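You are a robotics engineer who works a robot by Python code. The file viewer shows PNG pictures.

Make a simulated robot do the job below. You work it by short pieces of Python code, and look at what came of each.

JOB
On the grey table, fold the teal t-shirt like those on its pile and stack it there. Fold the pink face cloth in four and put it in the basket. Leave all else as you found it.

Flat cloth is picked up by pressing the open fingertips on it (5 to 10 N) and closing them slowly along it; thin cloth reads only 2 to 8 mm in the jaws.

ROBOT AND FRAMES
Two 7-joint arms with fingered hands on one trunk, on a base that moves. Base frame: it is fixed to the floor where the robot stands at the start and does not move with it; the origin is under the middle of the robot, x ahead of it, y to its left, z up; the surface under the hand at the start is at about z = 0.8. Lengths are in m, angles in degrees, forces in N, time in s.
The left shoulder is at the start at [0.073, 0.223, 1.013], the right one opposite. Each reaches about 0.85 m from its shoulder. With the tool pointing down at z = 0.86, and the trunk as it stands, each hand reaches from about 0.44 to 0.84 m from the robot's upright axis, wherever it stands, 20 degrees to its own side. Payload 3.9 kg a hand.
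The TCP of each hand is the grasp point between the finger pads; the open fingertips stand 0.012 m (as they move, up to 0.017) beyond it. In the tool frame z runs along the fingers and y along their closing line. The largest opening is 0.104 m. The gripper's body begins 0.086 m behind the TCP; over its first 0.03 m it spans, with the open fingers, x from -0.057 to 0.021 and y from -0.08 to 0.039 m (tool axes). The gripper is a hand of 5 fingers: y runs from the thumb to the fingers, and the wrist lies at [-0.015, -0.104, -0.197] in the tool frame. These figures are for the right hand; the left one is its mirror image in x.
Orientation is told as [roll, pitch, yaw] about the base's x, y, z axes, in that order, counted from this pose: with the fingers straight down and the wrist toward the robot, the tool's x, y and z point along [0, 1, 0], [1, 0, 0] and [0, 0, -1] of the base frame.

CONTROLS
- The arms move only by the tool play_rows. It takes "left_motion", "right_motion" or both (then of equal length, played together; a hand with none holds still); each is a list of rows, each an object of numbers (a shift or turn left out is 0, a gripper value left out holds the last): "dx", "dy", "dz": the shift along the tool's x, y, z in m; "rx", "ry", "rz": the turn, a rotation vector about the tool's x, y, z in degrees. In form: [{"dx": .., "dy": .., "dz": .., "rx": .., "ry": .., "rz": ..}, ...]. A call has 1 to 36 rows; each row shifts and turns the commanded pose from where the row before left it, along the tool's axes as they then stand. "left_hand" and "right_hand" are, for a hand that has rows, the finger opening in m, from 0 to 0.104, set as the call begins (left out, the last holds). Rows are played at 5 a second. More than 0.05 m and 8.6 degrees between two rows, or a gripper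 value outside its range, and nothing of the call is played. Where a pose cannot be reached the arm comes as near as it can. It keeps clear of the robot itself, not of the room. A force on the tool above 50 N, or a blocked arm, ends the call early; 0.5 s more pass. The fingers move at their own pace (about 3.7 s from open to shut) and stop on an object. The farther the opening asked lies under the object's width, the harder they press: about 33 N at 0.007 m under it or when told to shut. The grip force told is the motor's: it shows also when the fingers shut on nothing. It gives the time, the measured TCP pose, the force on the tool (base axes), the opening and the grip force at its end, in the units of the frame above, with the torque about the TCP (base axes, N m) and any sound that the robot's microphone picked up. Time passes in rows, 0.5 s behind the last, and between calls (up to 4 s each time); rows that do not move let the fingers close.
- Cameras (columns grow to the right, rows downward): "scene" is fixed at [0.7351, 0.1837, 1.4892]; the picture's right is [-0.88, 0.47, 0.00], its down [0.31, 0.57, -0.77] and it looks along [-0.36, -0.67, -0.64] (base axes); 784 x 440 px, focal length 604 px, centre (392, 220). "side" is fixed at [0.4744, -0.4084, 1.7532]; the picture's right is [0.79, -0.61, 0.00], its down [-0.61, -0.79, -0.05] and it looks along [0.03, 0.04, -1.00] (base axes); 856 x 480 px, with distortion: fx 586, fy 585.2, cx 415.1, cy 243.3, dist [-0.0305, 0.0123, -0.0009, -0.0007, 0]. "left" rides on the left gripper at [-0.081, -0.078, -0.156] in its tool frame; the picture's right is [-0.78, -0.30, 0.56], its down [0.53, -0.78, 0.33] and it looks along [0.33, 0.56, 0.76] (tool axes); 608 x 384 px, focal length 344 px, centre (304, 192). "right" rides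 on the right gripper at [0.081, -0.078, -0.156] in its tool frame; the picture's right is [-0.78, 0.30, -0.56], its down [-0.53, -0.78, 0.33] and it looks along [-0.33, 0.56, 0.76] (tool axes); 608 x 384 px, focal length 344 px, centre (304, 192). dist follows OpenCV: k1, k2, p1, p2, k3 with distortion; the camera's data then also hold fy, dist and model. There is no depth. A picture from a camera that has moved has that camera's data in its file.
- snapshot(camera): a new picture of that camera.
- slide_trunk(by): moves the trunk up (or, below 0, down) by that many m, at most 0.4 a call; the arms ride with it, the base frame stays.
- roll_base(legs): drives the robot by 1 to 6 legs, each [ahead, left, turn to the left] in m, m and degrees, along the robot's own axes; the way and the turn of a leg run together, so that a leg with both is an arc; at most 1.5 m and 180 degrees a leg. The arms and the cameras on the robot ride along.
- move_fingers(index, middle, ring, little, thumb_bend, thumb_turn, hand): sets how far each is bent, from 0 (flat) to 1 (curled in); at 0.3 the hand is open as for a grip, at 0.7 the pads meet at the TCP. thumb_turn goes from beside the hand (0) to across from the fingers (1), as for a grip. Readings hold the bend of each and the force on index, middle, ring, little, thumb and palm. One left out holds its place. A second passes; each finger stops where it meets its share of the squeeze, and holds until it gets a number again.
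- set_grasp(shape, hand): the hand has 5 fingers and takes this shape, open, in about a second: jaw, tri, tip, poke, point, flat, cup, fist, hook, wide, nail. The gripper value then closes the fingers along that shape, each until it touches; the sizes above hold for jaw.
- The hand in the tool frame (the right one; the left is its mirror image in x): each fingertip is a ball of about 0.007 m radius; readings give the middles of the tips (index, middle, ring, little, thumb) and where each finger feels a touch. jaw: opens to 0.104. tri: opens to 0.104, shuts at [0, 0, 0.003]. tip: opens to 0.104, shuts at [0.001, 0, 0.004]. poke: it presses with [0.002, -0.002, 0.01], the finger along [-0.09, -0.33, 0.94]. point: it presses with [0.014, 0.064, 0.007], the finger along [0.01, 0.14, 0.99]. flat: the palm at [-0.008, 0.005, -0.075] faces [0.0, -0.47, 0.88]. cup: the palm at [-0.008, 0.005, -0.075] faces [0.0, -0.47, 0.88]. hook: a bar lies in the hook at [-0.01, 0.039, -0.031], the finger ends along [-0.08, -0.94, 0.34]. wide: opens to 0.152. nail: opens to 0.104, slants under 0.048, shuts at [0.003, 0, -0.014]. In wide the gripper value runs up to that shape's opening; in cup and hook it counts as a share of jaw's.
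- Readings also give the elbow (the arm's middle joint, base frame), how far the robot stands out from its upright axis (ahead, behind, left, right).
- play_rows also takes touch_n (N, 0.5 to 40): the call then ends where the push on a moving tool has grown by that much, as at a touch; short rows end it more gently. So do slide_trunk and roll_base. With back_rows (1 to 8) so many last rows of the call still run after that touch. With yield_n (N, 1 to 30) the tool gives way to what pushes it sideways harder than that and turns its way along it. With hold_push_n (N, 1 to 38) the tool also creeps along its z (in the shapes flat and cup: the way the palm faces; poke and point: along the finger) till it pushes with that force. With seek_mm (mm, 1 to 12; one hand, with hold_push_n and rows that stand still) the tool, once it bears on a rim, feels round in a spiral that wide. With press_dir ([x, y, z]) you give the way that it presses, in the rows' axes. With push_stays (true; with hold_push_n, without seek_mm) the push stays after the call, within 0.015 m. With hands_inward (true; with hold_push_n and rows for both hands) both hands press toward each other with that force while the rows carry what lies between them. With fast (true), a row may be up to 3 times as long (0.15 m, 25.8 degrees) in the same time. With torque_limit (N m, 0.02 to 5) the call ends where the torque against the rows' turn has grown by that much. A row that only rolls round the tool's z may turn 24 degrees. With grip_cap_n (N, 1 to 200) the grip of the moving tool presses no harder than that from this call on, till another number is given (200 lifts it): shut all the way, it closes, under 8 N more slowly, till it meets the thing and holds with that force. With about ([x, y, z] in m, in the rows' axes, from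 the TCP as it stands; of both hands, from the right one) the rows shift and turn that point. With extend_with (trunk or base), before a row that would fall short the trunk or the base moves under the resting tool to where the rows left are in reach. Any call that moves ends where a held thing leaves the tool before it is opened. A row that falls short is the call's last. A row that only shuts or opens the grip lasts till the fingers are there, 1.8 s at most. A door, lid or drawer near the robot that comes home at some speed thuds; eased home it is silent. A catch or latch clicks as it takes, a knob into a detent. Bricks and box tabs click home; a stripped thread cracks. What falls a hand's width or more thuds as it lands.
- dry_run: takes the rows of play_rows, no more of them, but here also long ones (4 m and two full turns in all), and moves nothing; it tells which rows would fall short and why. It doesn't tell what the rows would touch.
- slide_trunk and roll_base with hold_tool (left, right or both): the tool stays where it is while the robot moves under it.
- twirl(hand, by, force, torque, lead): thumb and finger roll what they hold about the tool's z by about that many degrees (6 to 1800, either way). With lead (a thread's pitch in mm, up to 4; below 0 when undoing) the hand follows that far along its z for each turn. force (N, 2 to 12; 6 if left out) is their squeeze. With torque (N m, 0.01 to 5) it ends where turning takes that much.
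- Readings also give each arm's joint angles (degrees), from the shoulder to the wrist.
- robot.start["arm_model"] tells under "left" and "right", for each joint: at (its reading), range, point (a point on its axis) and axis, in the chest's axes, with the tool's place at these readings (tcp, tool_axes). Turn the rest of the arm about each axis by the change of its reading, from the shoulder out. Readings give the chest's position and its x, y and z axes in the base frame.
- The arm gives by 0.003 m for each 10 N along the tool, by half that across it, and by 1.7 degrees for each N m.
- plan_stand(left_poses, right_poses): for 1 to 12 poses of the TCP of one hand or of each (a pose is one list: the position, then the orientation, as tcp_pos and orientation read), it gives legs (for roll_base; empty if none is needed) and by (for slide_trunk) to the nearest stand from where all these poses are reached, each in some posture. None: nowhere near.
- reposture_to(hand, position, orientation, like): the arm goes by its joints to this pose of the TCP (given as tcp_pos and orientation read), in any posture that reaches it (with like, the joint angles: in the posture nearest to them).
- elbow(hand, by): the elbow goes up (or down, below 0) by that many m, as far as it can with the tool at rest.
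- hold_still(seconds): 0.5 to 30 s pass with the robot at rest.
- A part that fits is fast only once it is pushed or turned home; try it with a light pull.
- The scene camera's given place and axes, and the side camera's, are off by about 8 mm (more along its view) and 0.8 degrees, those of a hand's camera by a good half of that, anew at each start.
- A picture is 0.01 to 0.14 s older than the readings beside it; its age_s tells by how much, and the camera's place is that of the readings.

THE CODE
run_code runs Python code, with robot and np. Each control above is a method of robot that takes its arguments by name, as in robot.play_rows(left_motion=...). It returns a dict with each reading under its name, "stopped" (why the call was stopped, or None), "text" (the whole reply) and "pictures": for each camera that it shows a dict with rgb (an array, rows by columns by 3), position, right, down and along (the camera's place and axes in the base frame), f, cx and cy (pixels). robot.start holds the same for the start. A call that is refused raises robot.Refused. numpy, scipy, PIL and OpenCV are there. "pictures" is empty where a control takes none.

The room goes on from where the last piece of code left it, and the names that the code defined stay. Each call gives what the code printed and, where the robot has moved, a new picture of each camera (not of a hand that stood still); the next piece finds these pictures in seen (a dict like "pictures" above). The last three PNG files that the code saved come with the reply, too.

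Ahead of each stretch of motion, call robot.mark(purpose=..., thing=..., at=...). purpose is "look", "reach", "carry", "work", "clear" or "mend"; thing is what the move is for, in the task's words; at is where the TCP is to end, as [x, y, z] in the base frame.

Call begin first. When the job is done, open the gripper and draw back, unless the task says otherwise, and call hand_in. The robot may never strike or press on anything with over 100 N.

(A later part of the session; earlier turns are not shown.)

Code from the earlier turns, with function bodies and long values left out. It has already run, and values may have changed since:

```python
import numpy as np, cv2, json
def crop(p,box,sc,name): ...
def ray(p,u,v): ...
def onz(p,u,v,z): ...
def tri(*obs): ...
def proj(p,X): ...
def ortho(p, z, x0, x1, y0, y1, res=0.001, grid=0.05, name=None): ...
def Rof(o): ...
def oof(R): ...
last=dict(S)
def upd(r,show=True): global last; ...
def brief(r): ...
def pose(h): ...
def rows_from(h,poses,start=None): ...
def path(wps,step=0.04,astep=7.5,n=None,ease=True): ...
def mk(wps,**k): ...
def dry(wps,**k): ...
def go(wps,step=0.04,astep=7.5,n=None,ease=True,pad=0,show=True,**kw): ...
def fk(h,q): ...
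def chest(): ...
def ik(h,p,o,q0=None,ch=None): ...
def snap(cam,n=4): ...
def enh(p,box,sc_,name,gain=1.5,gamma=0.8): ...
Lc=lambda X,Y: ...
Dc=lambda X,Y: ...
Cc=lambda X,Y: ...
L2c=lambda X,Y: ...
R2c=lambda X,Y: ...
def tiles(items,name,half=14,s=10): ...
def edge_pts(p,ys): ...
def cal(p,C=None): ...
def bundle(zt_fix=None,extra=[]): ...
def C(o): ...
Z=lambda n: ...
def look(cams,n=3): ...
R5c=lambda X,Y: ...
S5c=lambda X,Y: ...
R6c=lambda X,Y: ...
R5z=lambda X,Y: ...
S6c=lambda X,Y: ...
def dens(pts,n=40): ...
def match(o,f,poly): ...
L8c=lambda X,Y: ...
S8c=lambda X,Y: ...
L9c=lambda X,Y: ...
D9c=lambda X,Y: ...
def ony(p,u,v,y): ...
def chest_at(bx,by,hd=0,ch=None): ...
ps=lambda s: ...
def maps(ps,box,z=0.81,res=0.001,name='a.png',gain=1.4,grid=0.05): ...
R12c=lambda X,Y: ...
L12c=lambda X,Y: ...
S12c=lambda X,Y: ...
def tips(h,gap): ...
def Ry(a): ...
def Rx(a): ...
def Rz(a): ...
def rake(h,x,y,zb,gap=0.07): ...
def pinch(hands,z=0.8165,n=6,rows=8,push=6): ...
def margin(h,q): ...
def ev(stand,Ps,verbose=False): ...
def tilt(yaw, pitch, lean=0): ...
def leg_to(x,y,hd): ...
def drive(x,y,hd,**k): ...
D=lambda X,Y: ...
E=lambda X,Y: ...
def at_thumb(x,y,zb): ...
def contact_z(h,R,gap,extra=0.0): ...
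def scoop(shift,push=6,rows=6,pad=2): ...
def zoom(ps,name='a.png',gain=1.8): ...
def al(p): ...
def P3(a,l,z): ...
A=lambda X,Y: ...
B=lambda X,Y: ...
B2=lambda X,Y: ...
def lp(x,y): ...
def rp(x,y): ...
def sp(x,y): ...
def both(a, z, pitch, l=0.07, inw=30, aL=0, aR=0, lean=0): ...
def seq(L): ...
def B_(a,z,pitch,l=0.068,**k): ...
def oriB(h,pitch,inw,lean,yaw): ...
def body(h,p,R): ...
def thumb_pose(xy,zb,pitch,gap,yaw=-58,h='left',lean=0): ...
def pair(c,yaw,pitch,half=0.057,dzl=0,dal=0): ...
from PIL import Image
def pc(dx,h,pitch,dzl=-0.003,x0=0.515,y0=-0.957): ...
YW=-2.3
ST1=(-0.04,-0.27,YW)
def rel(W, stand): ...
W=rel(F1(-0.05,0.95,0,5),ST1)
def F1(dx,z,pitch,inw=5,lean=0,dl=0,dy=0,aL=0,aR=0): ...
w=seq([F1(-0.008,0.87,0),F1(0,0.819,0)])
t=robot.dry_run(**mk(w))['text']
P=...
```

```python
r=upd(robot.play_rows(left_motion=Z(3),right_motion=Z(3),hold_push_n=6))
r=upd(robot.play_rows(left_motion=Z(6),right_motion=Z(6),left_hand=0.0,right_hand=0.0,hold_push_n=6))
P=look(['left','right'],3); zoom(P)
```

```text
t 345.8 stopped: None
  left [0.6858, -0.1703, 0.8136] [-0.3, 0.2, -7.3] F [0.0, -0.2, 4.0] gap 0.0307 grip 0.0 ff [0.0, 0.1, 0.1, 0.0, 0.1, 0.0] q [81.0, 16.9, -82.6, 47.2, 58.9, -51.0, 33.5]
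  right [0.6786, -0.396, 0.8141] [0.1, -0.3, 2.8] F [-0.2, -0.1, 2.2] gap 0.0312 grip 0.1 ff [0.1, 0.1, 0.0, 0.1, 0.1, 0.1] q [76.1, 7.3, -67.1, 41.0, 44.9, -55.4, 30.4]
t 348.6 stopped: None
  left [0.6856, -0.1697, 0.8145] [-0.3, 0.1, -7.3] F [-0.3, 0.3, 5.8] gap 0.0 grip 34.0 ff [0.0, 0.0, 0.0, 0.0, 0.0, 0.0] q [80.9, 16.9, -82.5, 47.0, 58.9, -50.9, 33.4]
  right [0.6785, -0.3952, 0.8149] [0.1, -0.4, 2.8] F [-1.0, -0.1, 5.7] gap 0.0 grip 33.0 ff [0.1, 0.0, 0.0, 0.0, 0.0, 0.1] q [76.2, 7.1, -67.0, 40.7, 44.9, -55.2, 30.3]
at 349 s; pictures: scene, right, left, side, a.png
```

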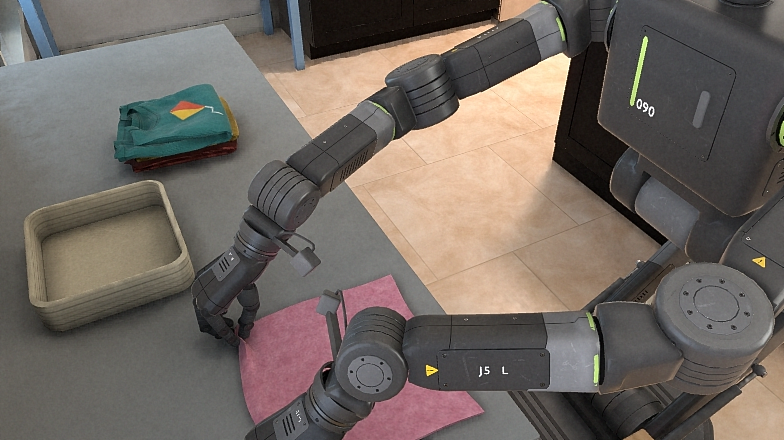

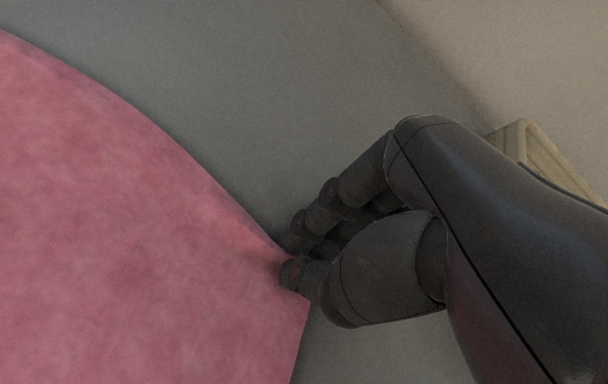

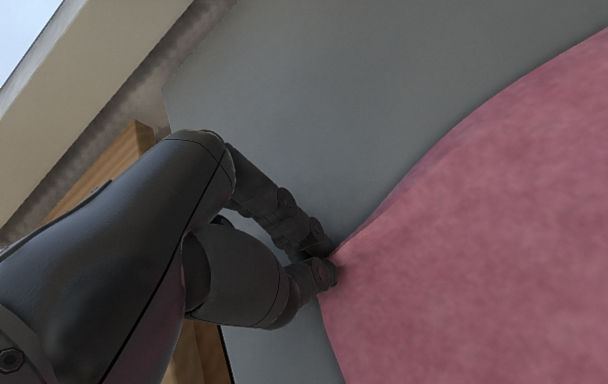

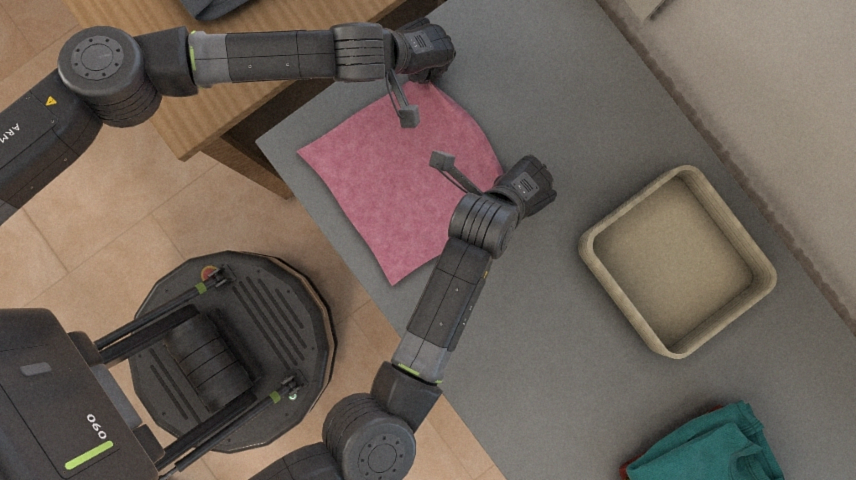

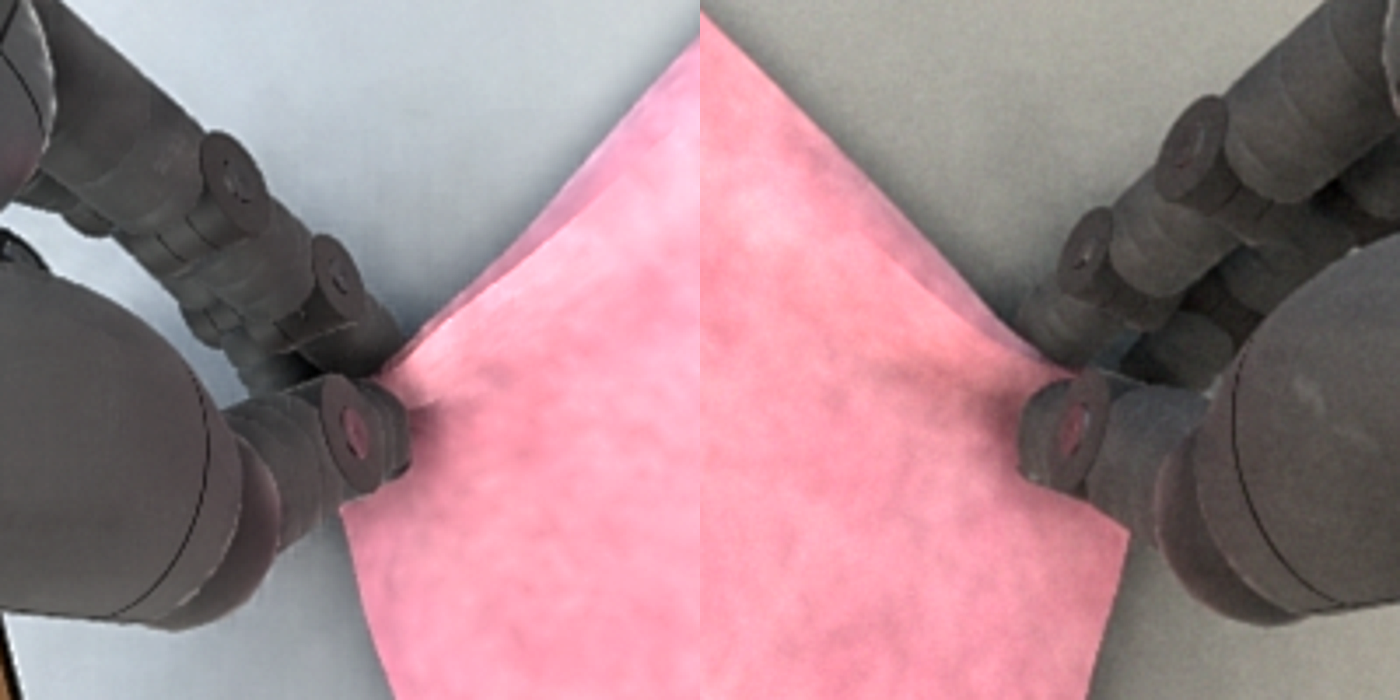

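```python
robot.mark(purpose='work',thing='pink face cloth, first fold',at=[0.455,-0.387,0.825])
r=go(seq([F1(-0.002,0.83,-1),F1(-0.014,0.862,-4)]),step=0.012)
P=look(['left','right','scene','side'],3); zoom(P[:2])
maps([P[3]],(0.38,0.76,-0.47,-0.09),z=0.804,res=0.0005,name='b.png',gain=1.4)
```

```text
t 350.3 stopped: None
  left [0.6717, -0.1703, 0.8584] [0.4, -4.0, -7.3] F [0.2, -0.8, 0.1] gap 0.0 grip 32.9 ff [0.0, 0.0, 0.0, 0.1, 0.0, 0.0] q [83.2, 23.7, -82.5, 62.8, 52.3, -55.2, 43.1]
  right [0.6637, -0.397, 0.8582] [-0.5, -3.7, 2.7] F [-0.1, 0.2, -0.1] gap 0.0 grip 32.8 ff [0.0, 0.0, 0.0, 0.0, 0.0, 0.0] q [76.3, 14.0, -66.7, 57.5, 40.7, -61.9, 37.9]
at 350 s; pictures: scene, right, left, side, a.png, b.png
```

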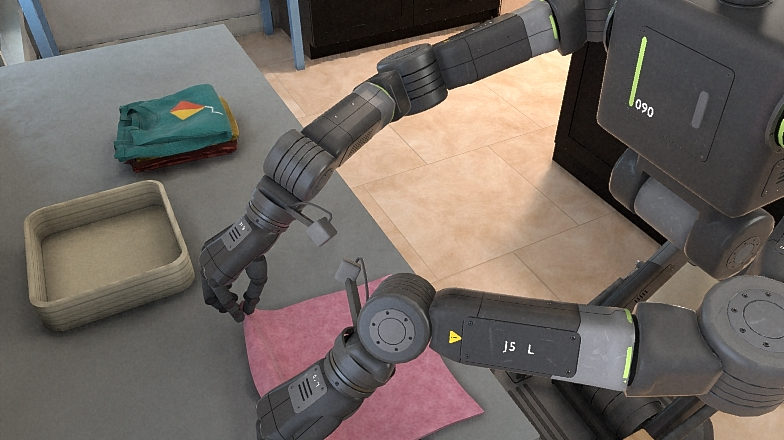

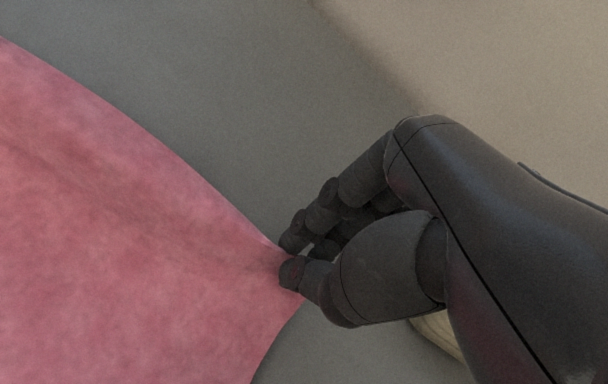

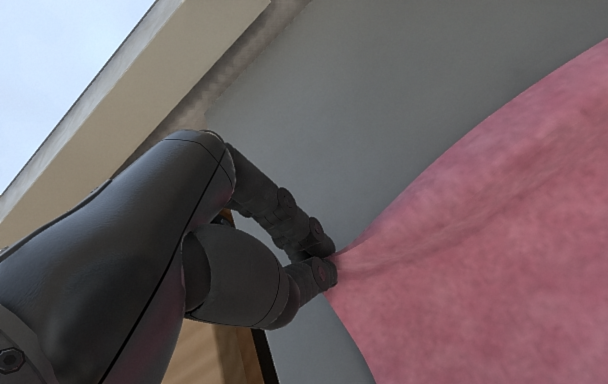

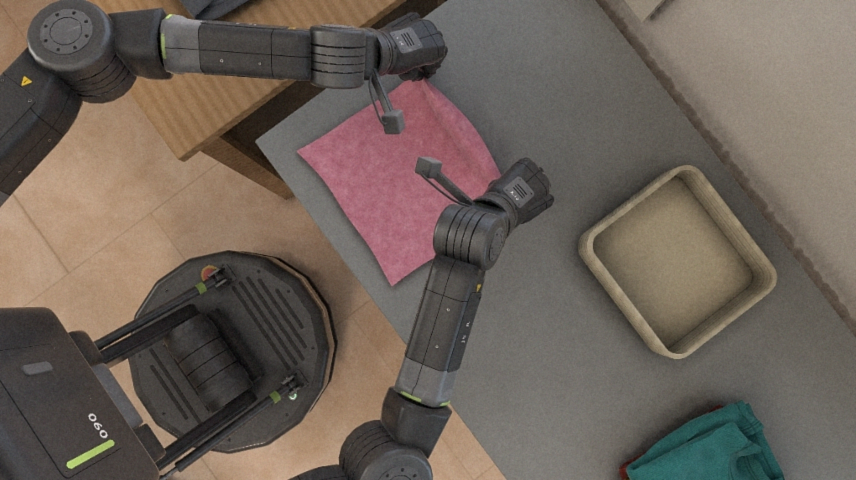

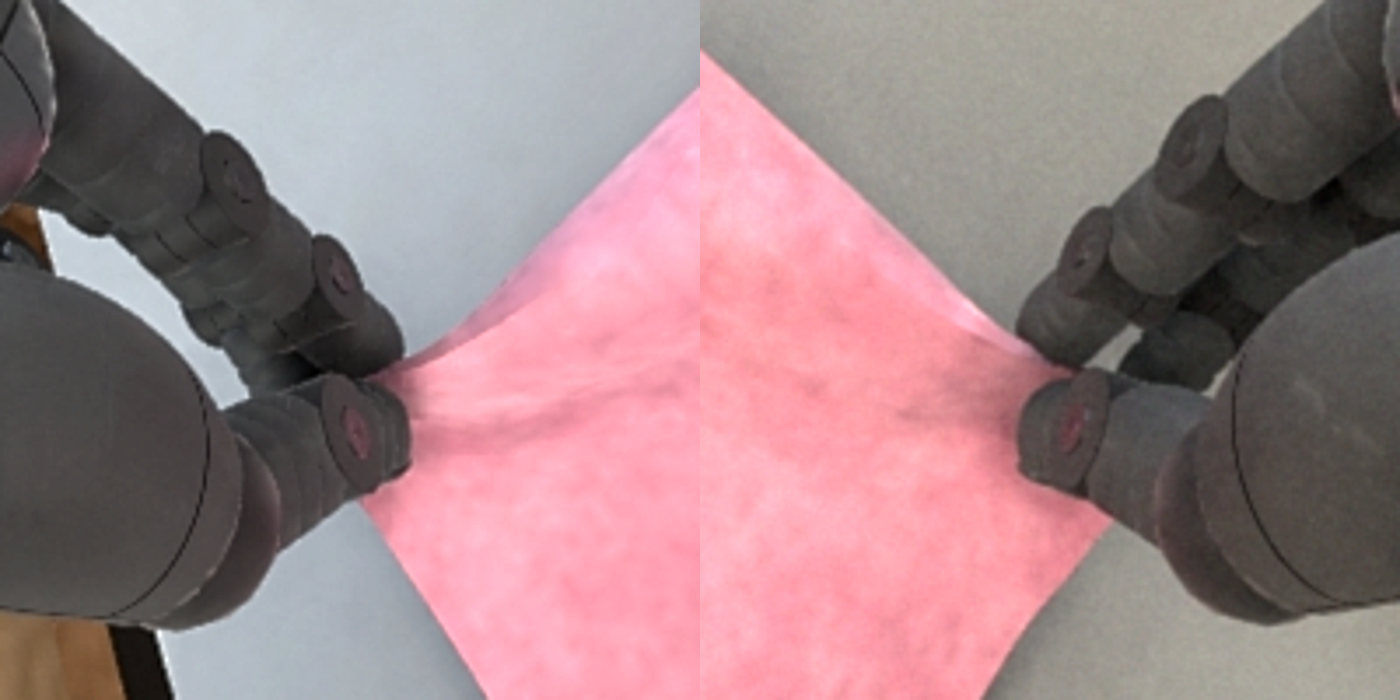

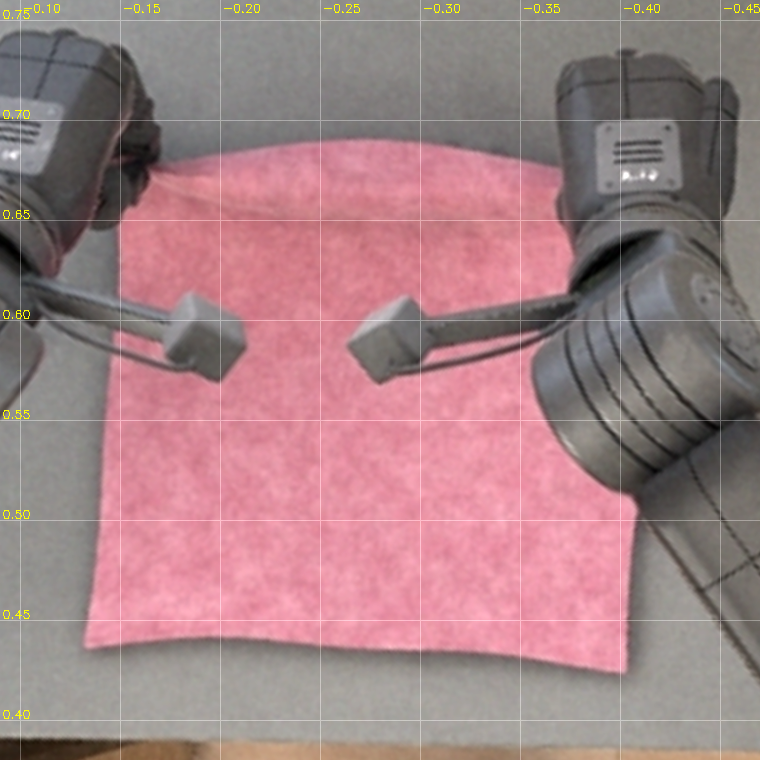

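```python
W=[F1(-0.055,0.892,-10,dy=0.002),F1(-0.115,0.903,-20,dy=0.004),F1(-0.175,0.884,-30,dy=0.006),F1(-0.215,0.848,-37,dy=0.007)]
t=robot.dry_run(**mk(seq(W+[F1(-0.23,0.829,-40,dy=0.007),F1(-0.27,0.835,-35,dy=0.007)]),step=0.015))['text']; print(t[:300])
if t.startswith('every'):
    r=go(seq(W),step=0.016,astep=5)
    P=look(['left','right','scene','side'],3)
    maps([P[0],P[1],P[3]],(0.36,0.66,-0.45,-0.09),z=0.808,res=0.0007,name='b.png',gain=1.4)
    enh(P[2],(260,230,560,440),4,'sc.png',1.2)
```

```text
every row is in reach
left fingertips at the last pose, as now bent (base frame): [[0.422, -0.161, 0.832], [0.423, -0.147, 0.834], [0.421, -0.126, 0.835], [0.416, -0.112, 0.847], [0.411, -0.155, 0.827]]
right fingertips at the last pose, as now bent (base frame): [[0.415, -0.371, 0.834], [0.415, -0.
t 354.5 stopped: None
  left [0.4718, -0.1561, 0.8473] [4.0, -36.7, -8.5] F [-0.9, -0.3, 0.8] gap 0.0 grip 32.9 ff [0.0, 0.0, 0.0, 0.1, 0.0, 0.0] q [61.1, 48.5, -90.3, 124.8, -18.2, -74.8, 90.5]
  right [0.4639, -0.3813, 0.8486] [-3.8, -36.9, 3.9] F [-0.1, 0.4, 0.4] gap 0.0 grip 33.0 ff [0.0, 0.0, 0.0, 0.1, 0.0, 0.1] q [51.7, 36.3, -79.3, 120.9, -20.2, -78.0, 79.8]
at 355 s; pictures: scene, right, left, side, b.png, sc.png
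```

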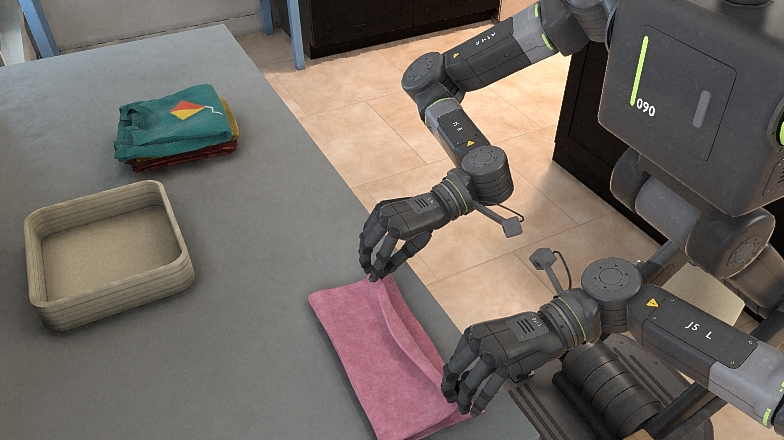

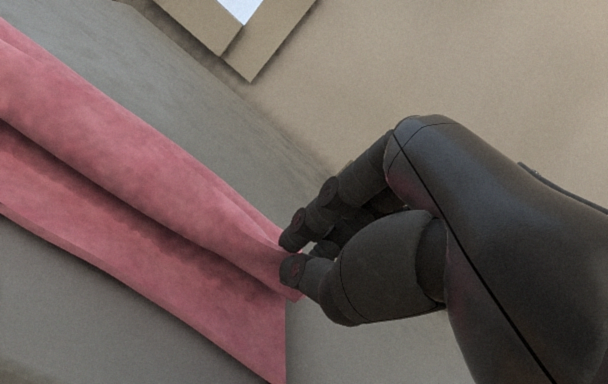

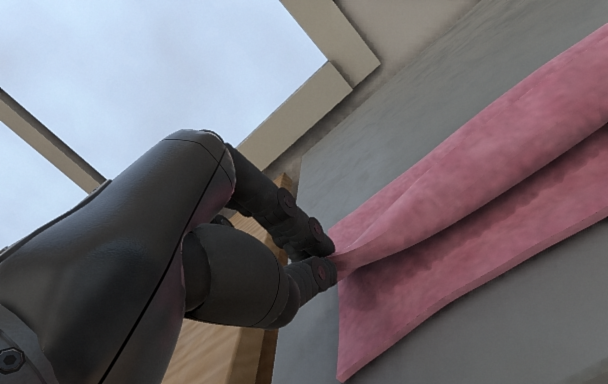

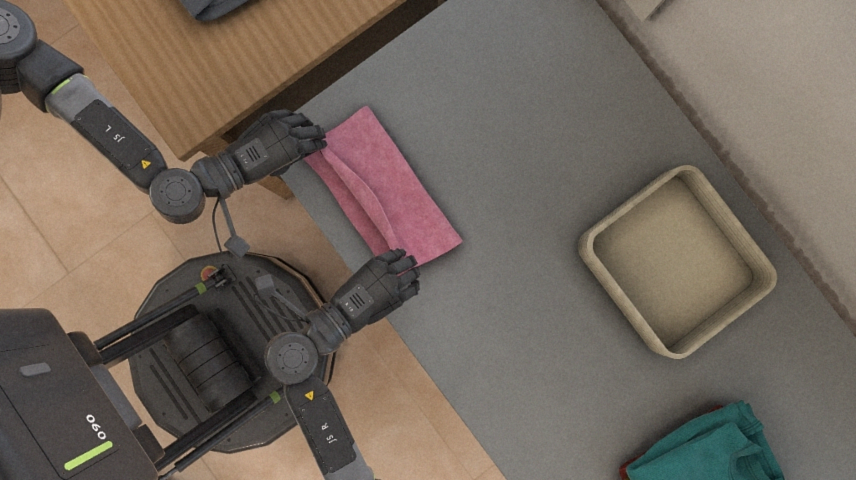

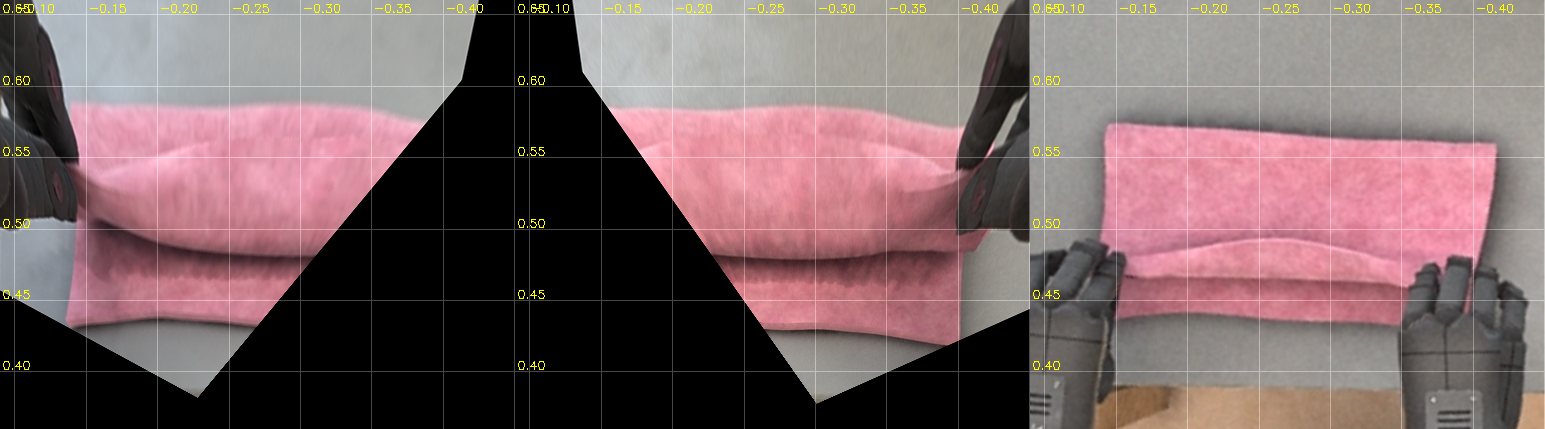

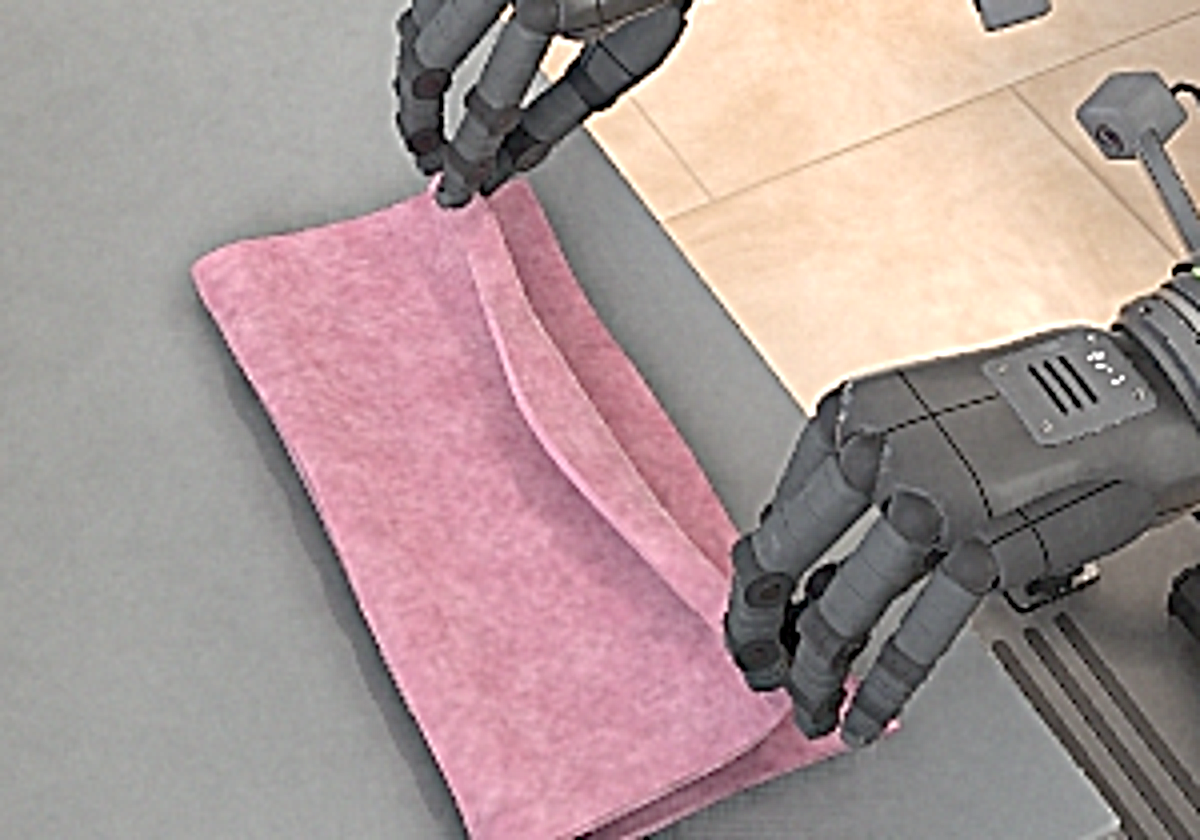

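```python
r=go(seq([F1(-0.228,0.829,-41,dy=0.008,aR=-0.002)]),step=0.008)
robot.mark(purpose='clear',thing='pink face cloth',at=[0.41,-0.378,0.835])
r=upd(robot.play_rows(left_motion=Z(3),right_motion=Z(3),left_hand=0.026,right_hand=0.026))
r=go(seq([F1(-0.25,0.828,-33,dy=0.008),F1(-0.27,0.829,-25,dy=0.008)]),step=0.01,astep=4)
P=look(['left','right','scene','side'],3)
maps([P[0],P[1],P[3]],(0.36,0.66,-0.45,-0.09),z=0.808,res=0.0007,name='b.png',gain=1.4)
enh(P[2],(260,230,560,440),4,'sc.png',1.2)
```

```text
t 356.6 stopped: None
  left [0.4582, -0.1536, 0.8295] [4.3, -40.9, -9.1] F [-0.3, -0.7, 0.7] gap 0.0 grip 32.8 ff [0.1, 0.0, 0.0, 0.1, 0.0, 0.0] q [56.7, 48.9, -93.1, 124.0, -29.5, -75.2, 95.2]
  right [0.4487, -0.3789, 0.8287] [-4.4, -40.7, 4.3] F [-0.3, -0.1, 0.5] gap 0.0 grip 33.5 ff [0.0, 0.0, 0.0, 0.0, 0.1, 0.1] q [47.1, 36.2, -82.0, 120.0, -30.7, -77.6, 83.6]
t 358.0 stopped: None
  left [0.4582, -0.1536, 0.8297] [4.3, -41.0, -9.1] F [-0.6, 0.1, 0.9] gap 0.0273 grip 0.1 ff [0.0, 0.1, 0.0, 0.1, 0.0, 0.0] q [56.7, 48.9, -93.1, 124.0, -29.5, -75.2, 95.2]
  right [0.4485, -0.3789, 0.8287] [-4.4, -40.7, 4.3] F [-0.2, -0.1, 0.7] gap 0.026 grip 0.1 ff [0.0, 0.0, 0.0, 0.0, 0.1, 0.0] q [47.1, 36.2, -82.0, 120.0, -30.7, -77.6, 83.6]
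t 359.6 stopped: None
  left [0.4165, -0.1524, 0.8288] [2.5, -24.8, -7.8] F [-0.4, -0.8, 0.3] gap 0.0274 grip 0.1 ff [0.0, 0.0, 0.0, 0.0, 0.0, 0.0] q [61.6, 50.8, -90.8, 132.6, -5.7, -79.6, 87.5]
  right [0.4089, -0.3785, 0.829] [-2.2, -25.2, 3.1] F [0.0, 0.1, 0.1] gap 0.0288 grip 0.0 ff [0.1, 0.1, 0.1, 0.0, 0.0, 0.1] q [50.0, 37.0, -78.1, 128.3, -9.0, -85.6, 76.5]
at 360 s; pictures: scene, right, left, side, b.png, sc.png
```

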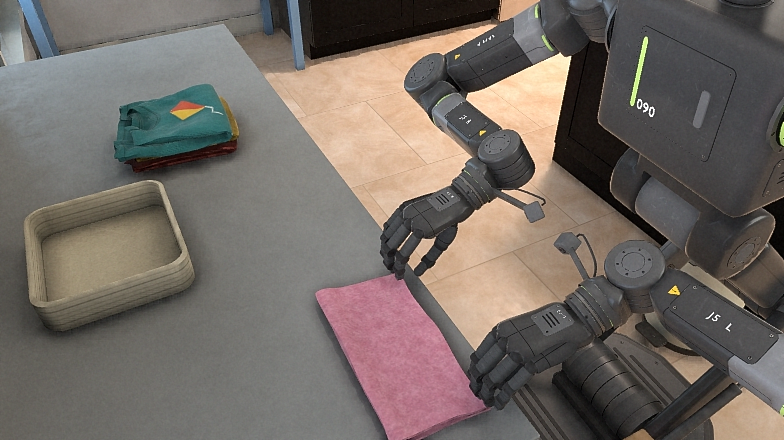

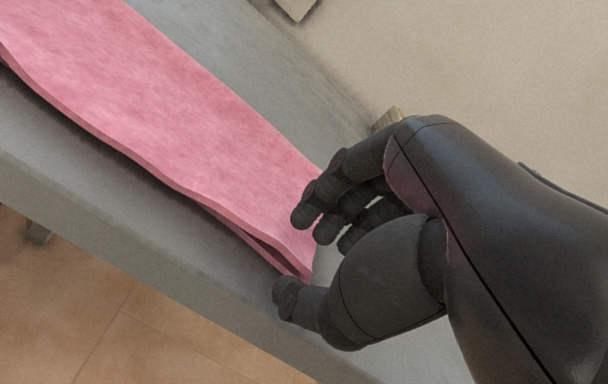

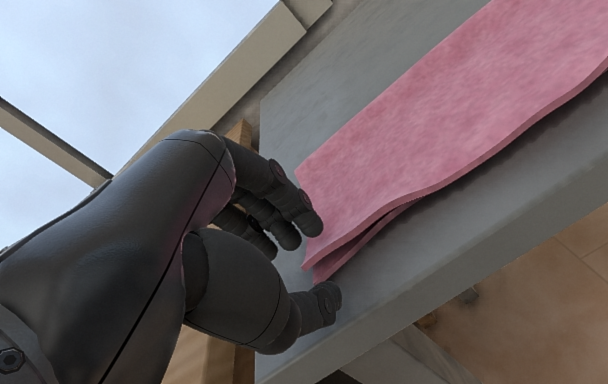

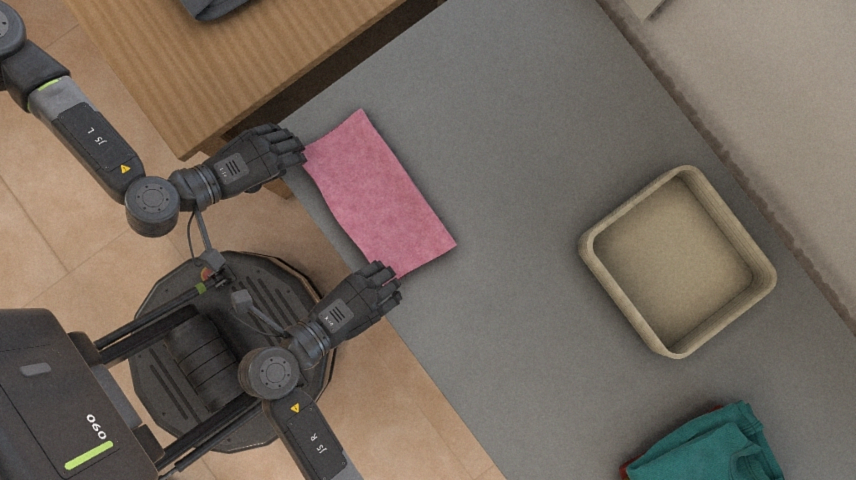

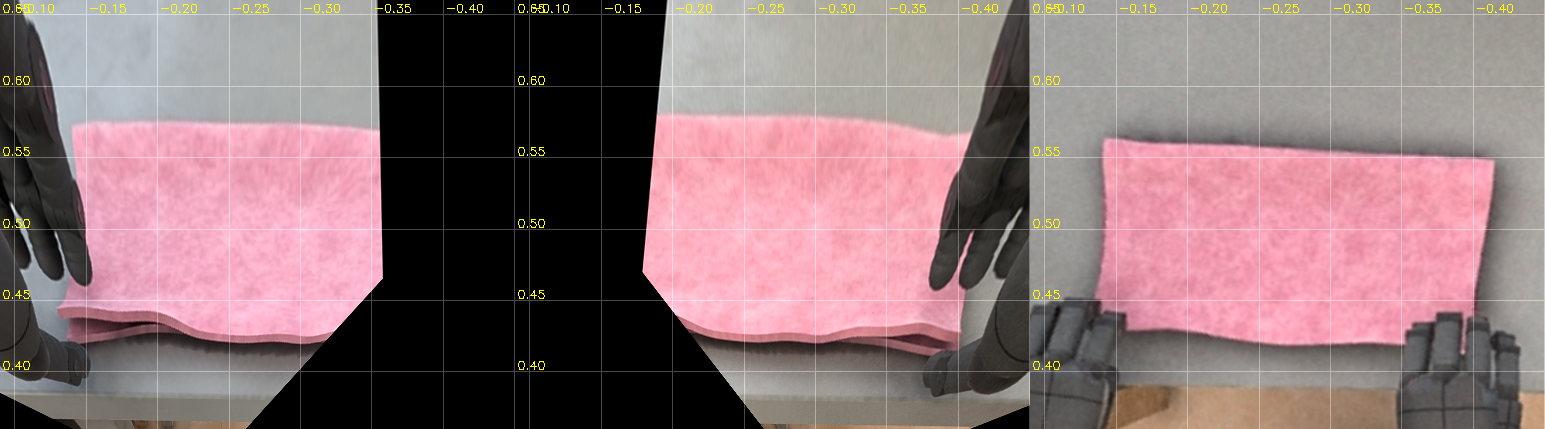

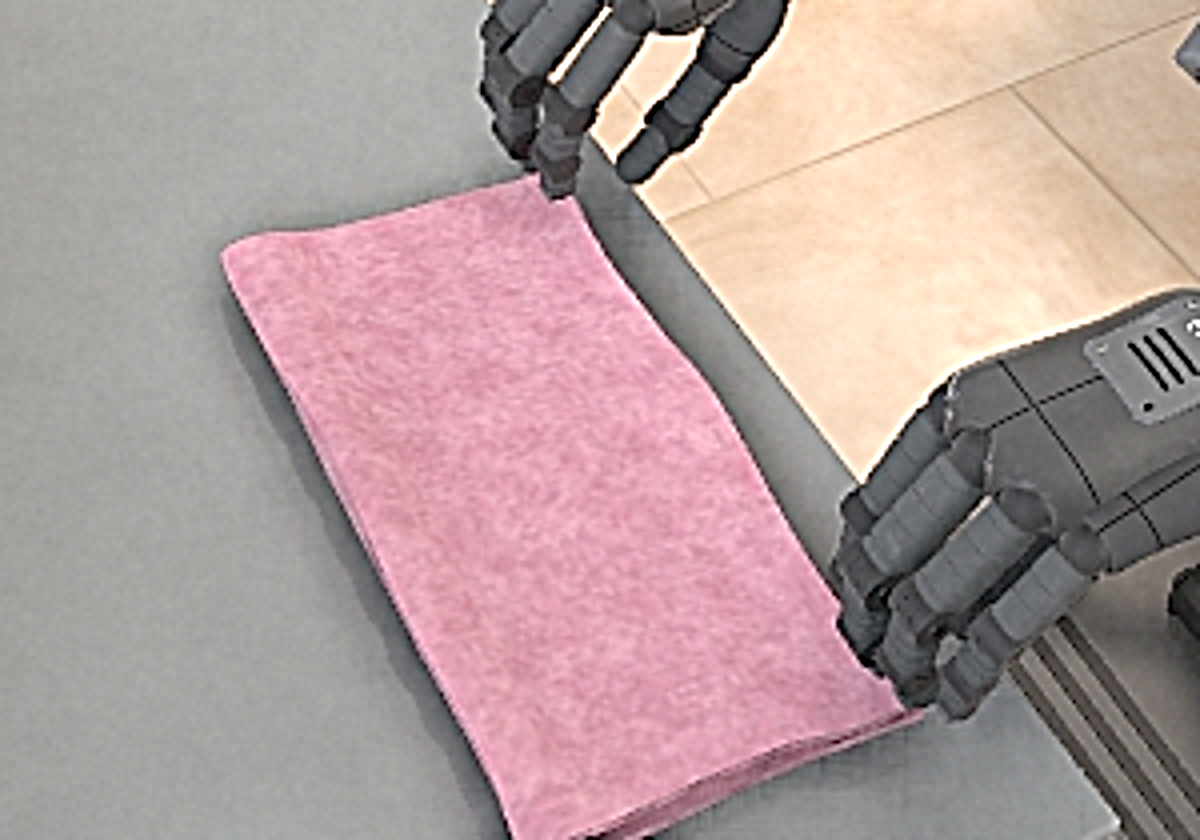

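```python
Y2=YW+90
def F2(s,z,pitch,x0=0.484,y0=-0.155,yaw=0,dx=0):
    u=np.array([np.cos(np.radians(Y2)),np.sin(np.radians(Y2)),0])
    return (np.array([x0+dx,y0,z])+s*u,oriB('right',pitch,yaw,0,Y2))
L=[F2(0,0.87,0),F2(0,0.815,0),F2(-0.115,0.905,-20),F2(-0.22,0.835,-41),F2(-0.265,0.835,-30)]
bx,by,hd=last['robot x, y, heading']
print(ev((bx,by,hd),{'right':L},True))
LP=((0.43,0.05,0.94),Rof((0,-22,-50)))
w={'left':[((0.405,-0.13,0.88),oriB('left',-24,12,0,YW)),((0.415,-0.03,0.93),Rof((0,-22,-35))),LP,LP],
   'right':[((0.405,-0.37,0.875),oriB('right',-20,15,0,YW)),((0.44,-0.30,0.905),oriB('right',-8,0,0,45)),F2(-0.02,0.875,0,yaw=-8),F2(0,0.845,0)]}
print(robot.dry_run(**mk(w,step=0.025))['text'][:900])
print(robot.dry_run(**mk({k:v+([LP]*4 if k=='left' else L[1:]) for k,v in w.items()},step=0.048,astep=8.4))['text'][:900] if len(mk({k:v+([LP]*4 if k=='left' else L[1:]) for k,v in w.items()},step=0.048,astep=8.4)['left_motion'])<=36 else 'long')
```

```text
right [ 0.484 -0.155  0.87 ] [ 73.  -3. -61.  60.  78. -73. -38.] 0.0 [ 0.2918 -0.4783  1.0127]
right [ 0.484 -0.155  0.815] [ 68.  -4. -63.  56.  76. -69. -43.] 0.0 [ 0.2817 -0.4743  0.9888]
right [ 0.4794 -0.2699  0.905 ] [ 61.  18. -45.  79.  92. -72. -49.] 0.0 [ 0.2501 -0.5991  0.9609]
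right [ 0.4752 -0.3748  0.835 ] [ 44.  23. -27.  67. 111. -78. -81.] 0.0 [ 0.1828 -0.6302  0.899 ]
right [ 0.4734 -0.4198  0.835 ] [ 47.  29. -30.  71. 106. -81. -76.] 0.0 [ 0.1838 -0.6596  0.9199]
19.192198860288396
every row is in reach
left fingertips at the last pose, as now bent (base frame): [[0.438, 0.031, 0.943], [0.451, 0.042, 0.943], [0.463, 0.053, 0.946], [0.473, 0.066, 0.958], [0.418, 0.064, 0.928]]
right fingertips at the last pose, as now bent (base frame): [[0.478, -0.134, 0.84], [0.495, -0.135, 0.84], [0.511, -0.136, 0.844], [0.527, -0.135, 0.856], [0.483, -0.176, 0.842]]
every row is in reach
left fingertips at the last pose, as now bent (base frame): [[0.439, 0.031, 0.943], [0.452, 0.042, 0.943], [0.463, 0.053, 0.946], [0.473, 0.066, 0.958], [0.419, 0.064, 0.928]]
right fingertips at the last pose, as now bent (base frame): [[0.468, -0.399, 0.842], [0.485, -0.401, 0.841], [0.501, -0.403, 0.845], [0.517, -0.408, 0.856], [0.472, -0.437, 0.823]]
at 360 s; pictures: scene, side
```

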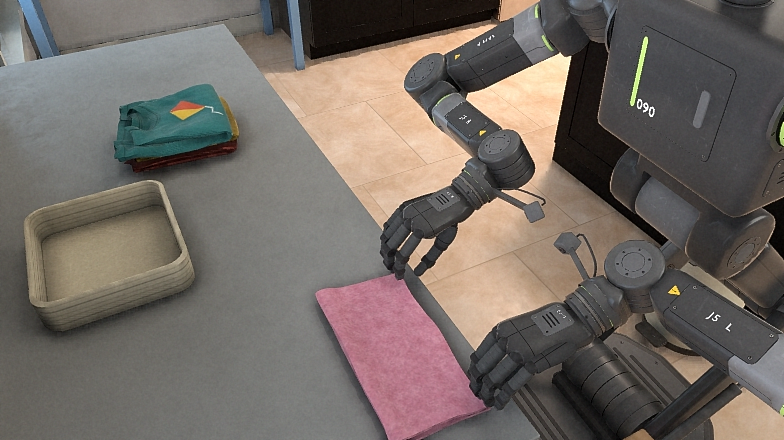

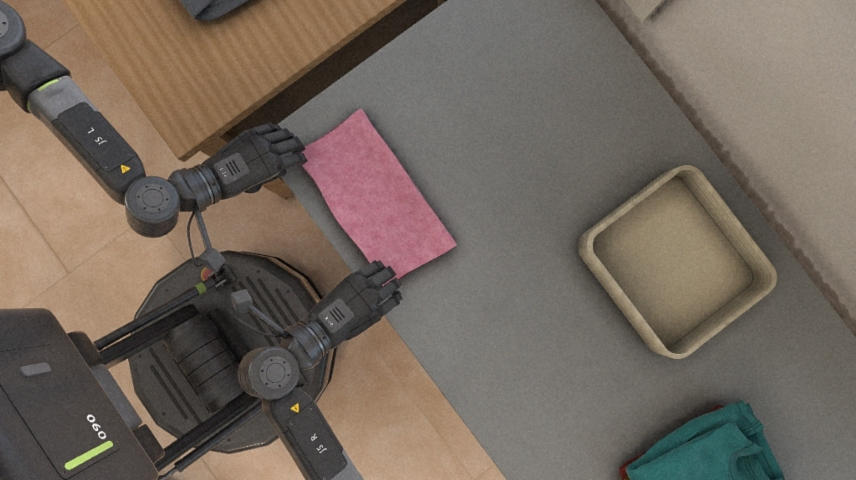

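```python
robot.mark(purpose='reach',thing='pink face cloth, left end',at=[0.484,-0.155,0.845])
r=go(w,step=0.025,astep=7,right_hand=0.04)
P=look(['left','right','scene','side'],3)
maps([P[0],P[1],P[3]],(0.38,0.62,-0.45,-0.07),z=0.808,res=0.0007,name='b.png',gain=1.4)
```

```text
t 364.0 stopped: None
  left [0.4302, 0.0502, 0.9388] [0.1, -22.1, -50.1] F [0.0, -0.4, 0.2] gap 0.0274 grip 0.0 ff [0.0, 0.0, 0.0, 0.0, 0.0, 0.0] q [83.5, 90.2, -86.1, 107.0, 133.5, -37.0, -56.1]
  right [0.4835, -0.1547, 0.8439] [0.4, 0.1, 87.8] F [0.0, -0.1, 0.3] gap 0.0406 grip 0.1 ff [0.1, 0.1, 0.0, 0.1, 0.1, 0.0] q [76.6, -1.0, -73.3, 58.4, 88.4, -64.5, -39.2]
at 364 s; pictures: scene, right, left, side, b.png
```

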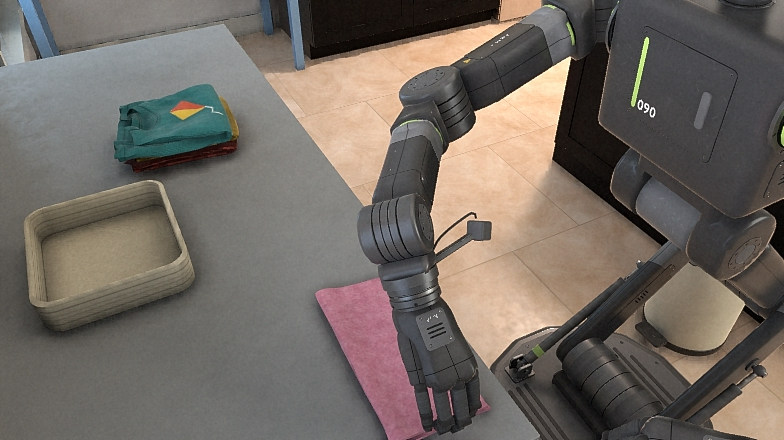

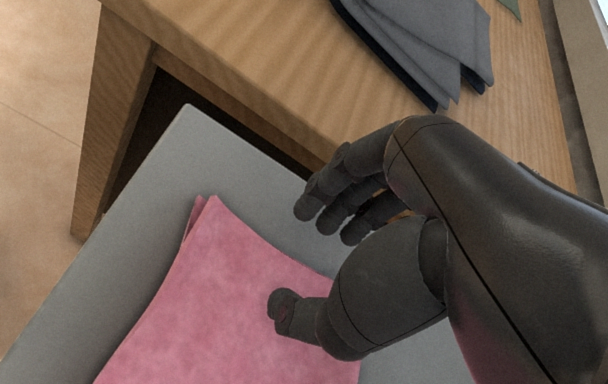

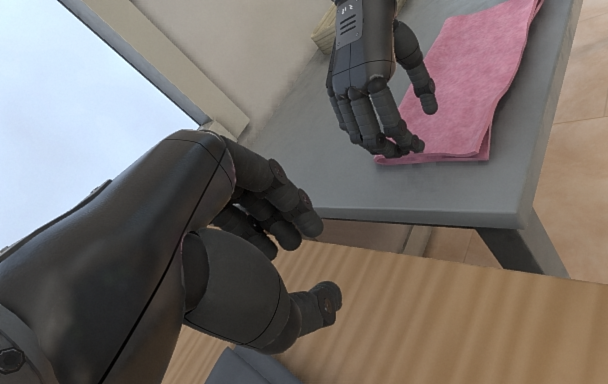

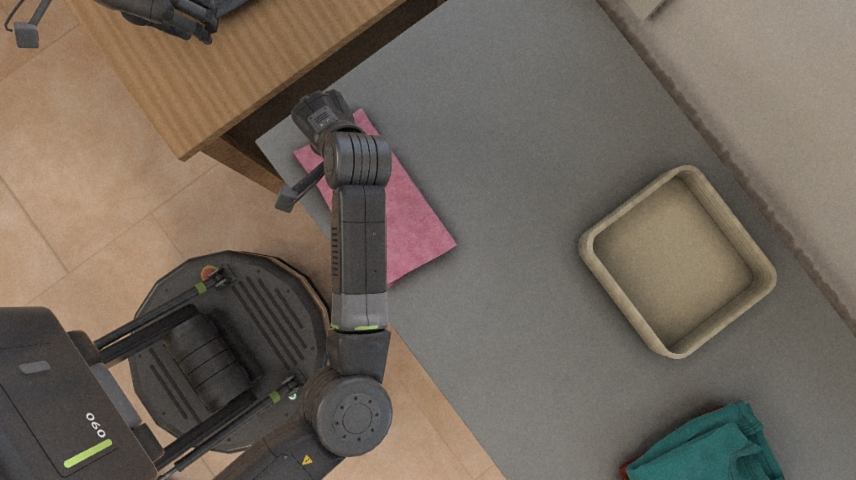

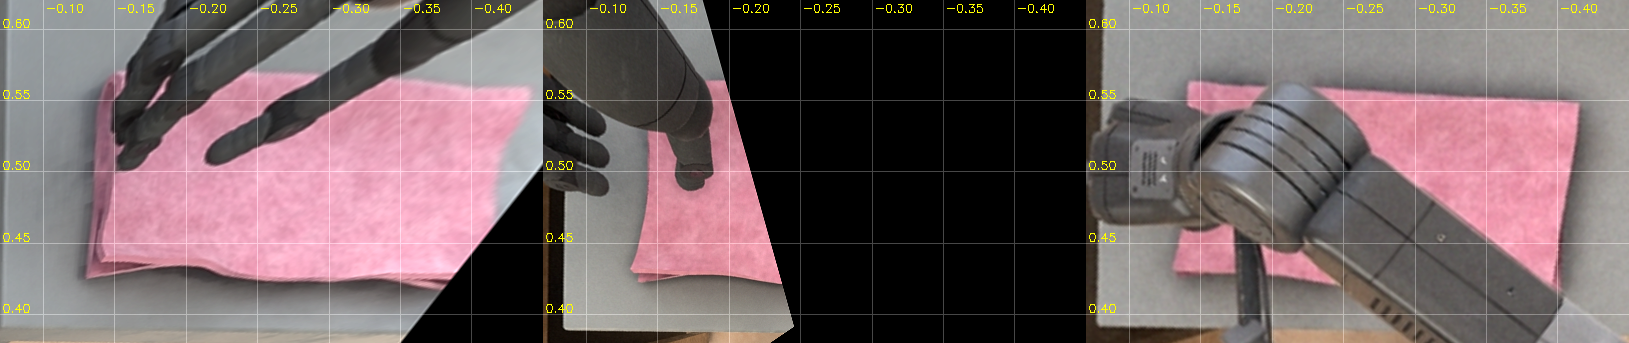

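```python
def F2(s,z,pitch,x0=0.485,y0=-0.158,yaw=0,dx=0):
    u=np.array([np.cos(np.radians(Y2)),np.sin(np.radians(Y2)),0])
    return (np.array([x0+dx,y0,z])+s*u,oriB('right',pitch,yaw,0,Y2))
r=go({'right':[F2(0,0.818,2)]},step=0.01)
r=upd(robot.play_rows(right_motion=Z(3),hold_push_n=7))
P=look(['left','right'],3); enh(P[0],(330,60,530,200),5,'l0.png',1.3)
r=upd(robot.play_rows(right_motion=Z(7),right_hand=0.0,hold_push_n=7))
P=look(['left','right'],3); enh(P[0],(330,60,530,200),5,'l.png',1.3); enh(P[1],(150,150,400,380),4,'r.png',1.3)
```

```text
t 365.2 stopped: None
  left [0.4305, 0.0502, 0.9388] [0.1, -22.1, -50.1] F [-0.6, -0.4, 0.6] gap 0.0274 grip 0.0 ff [0.0, 0.0, 0.0, 0.0, 0.0, 0.0] q [83.5, 90.1, -86.1, 106.9, 133.5, -37.0, -56.1]
  right [0.4853, -0.1578, 0.818] [0.0, 1.8, 87.8] F [-0.1, -0.2, 0.5] gap 0.0407 grip 0.0 ff [0.0, 0.1, 0.1, 0.0, 0.0, 0.0] q [76.4, -1.6, -77.3, 56.0, 89.8, -62.0, -40.8]
t 366.2 stopped: None
  left [0.43, 0.0502, 0.939] [0.1, -22.1, -50.1] F [-0.4, -0.3, 0.5] gap 0.0274 grip 0.1 ff [0.0, 0.0, 0.0, 0.0, 0.0, 0.1] q [83.5, 90.1, -86.1, 106.9, 133.6, -37.0, -56.2]
  right [0.485, -0.1572, 0.8146] [0.0, 1.8, 87.8] F [-0.6, 0.2, 6.7] gap 0.04 grip 0.1 ff [0.0, 0.0, 0.0, 0.0, 0.0, 0.0] q [76.1, -1.9, -77.4, 55.3, 89.6, -61.8, -41.3]
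t 369.8 stopped: None
  left [0.4299, 0.0501, 0.9393] [0.1, -22.1, -50.1] F [-0.5, -0.3, 0.2] gap 0.0274 grip 0.1 ff [0.0, 0.0, 0.1, 0.0, 0.0, 0.0] q [83.5, 90.1, -86.1, 106.9, 133.6, -37.0, -56.2]
  right [0.4852, -0.1579, 0.8147] [0.0, 2.0, 87.8] F [-0.9, -1.9, 7.7] gap 0.0 grip 33.0 ff [0.1, 0.1, 0.1, 0.1, 0.1, 0.0] q [76.1, -1.9, -77.3, 55.2, 89.5, -62.0, -41.2]
at 370 s; pictures: scene, right, side, l0.png, l.png, r.png
```

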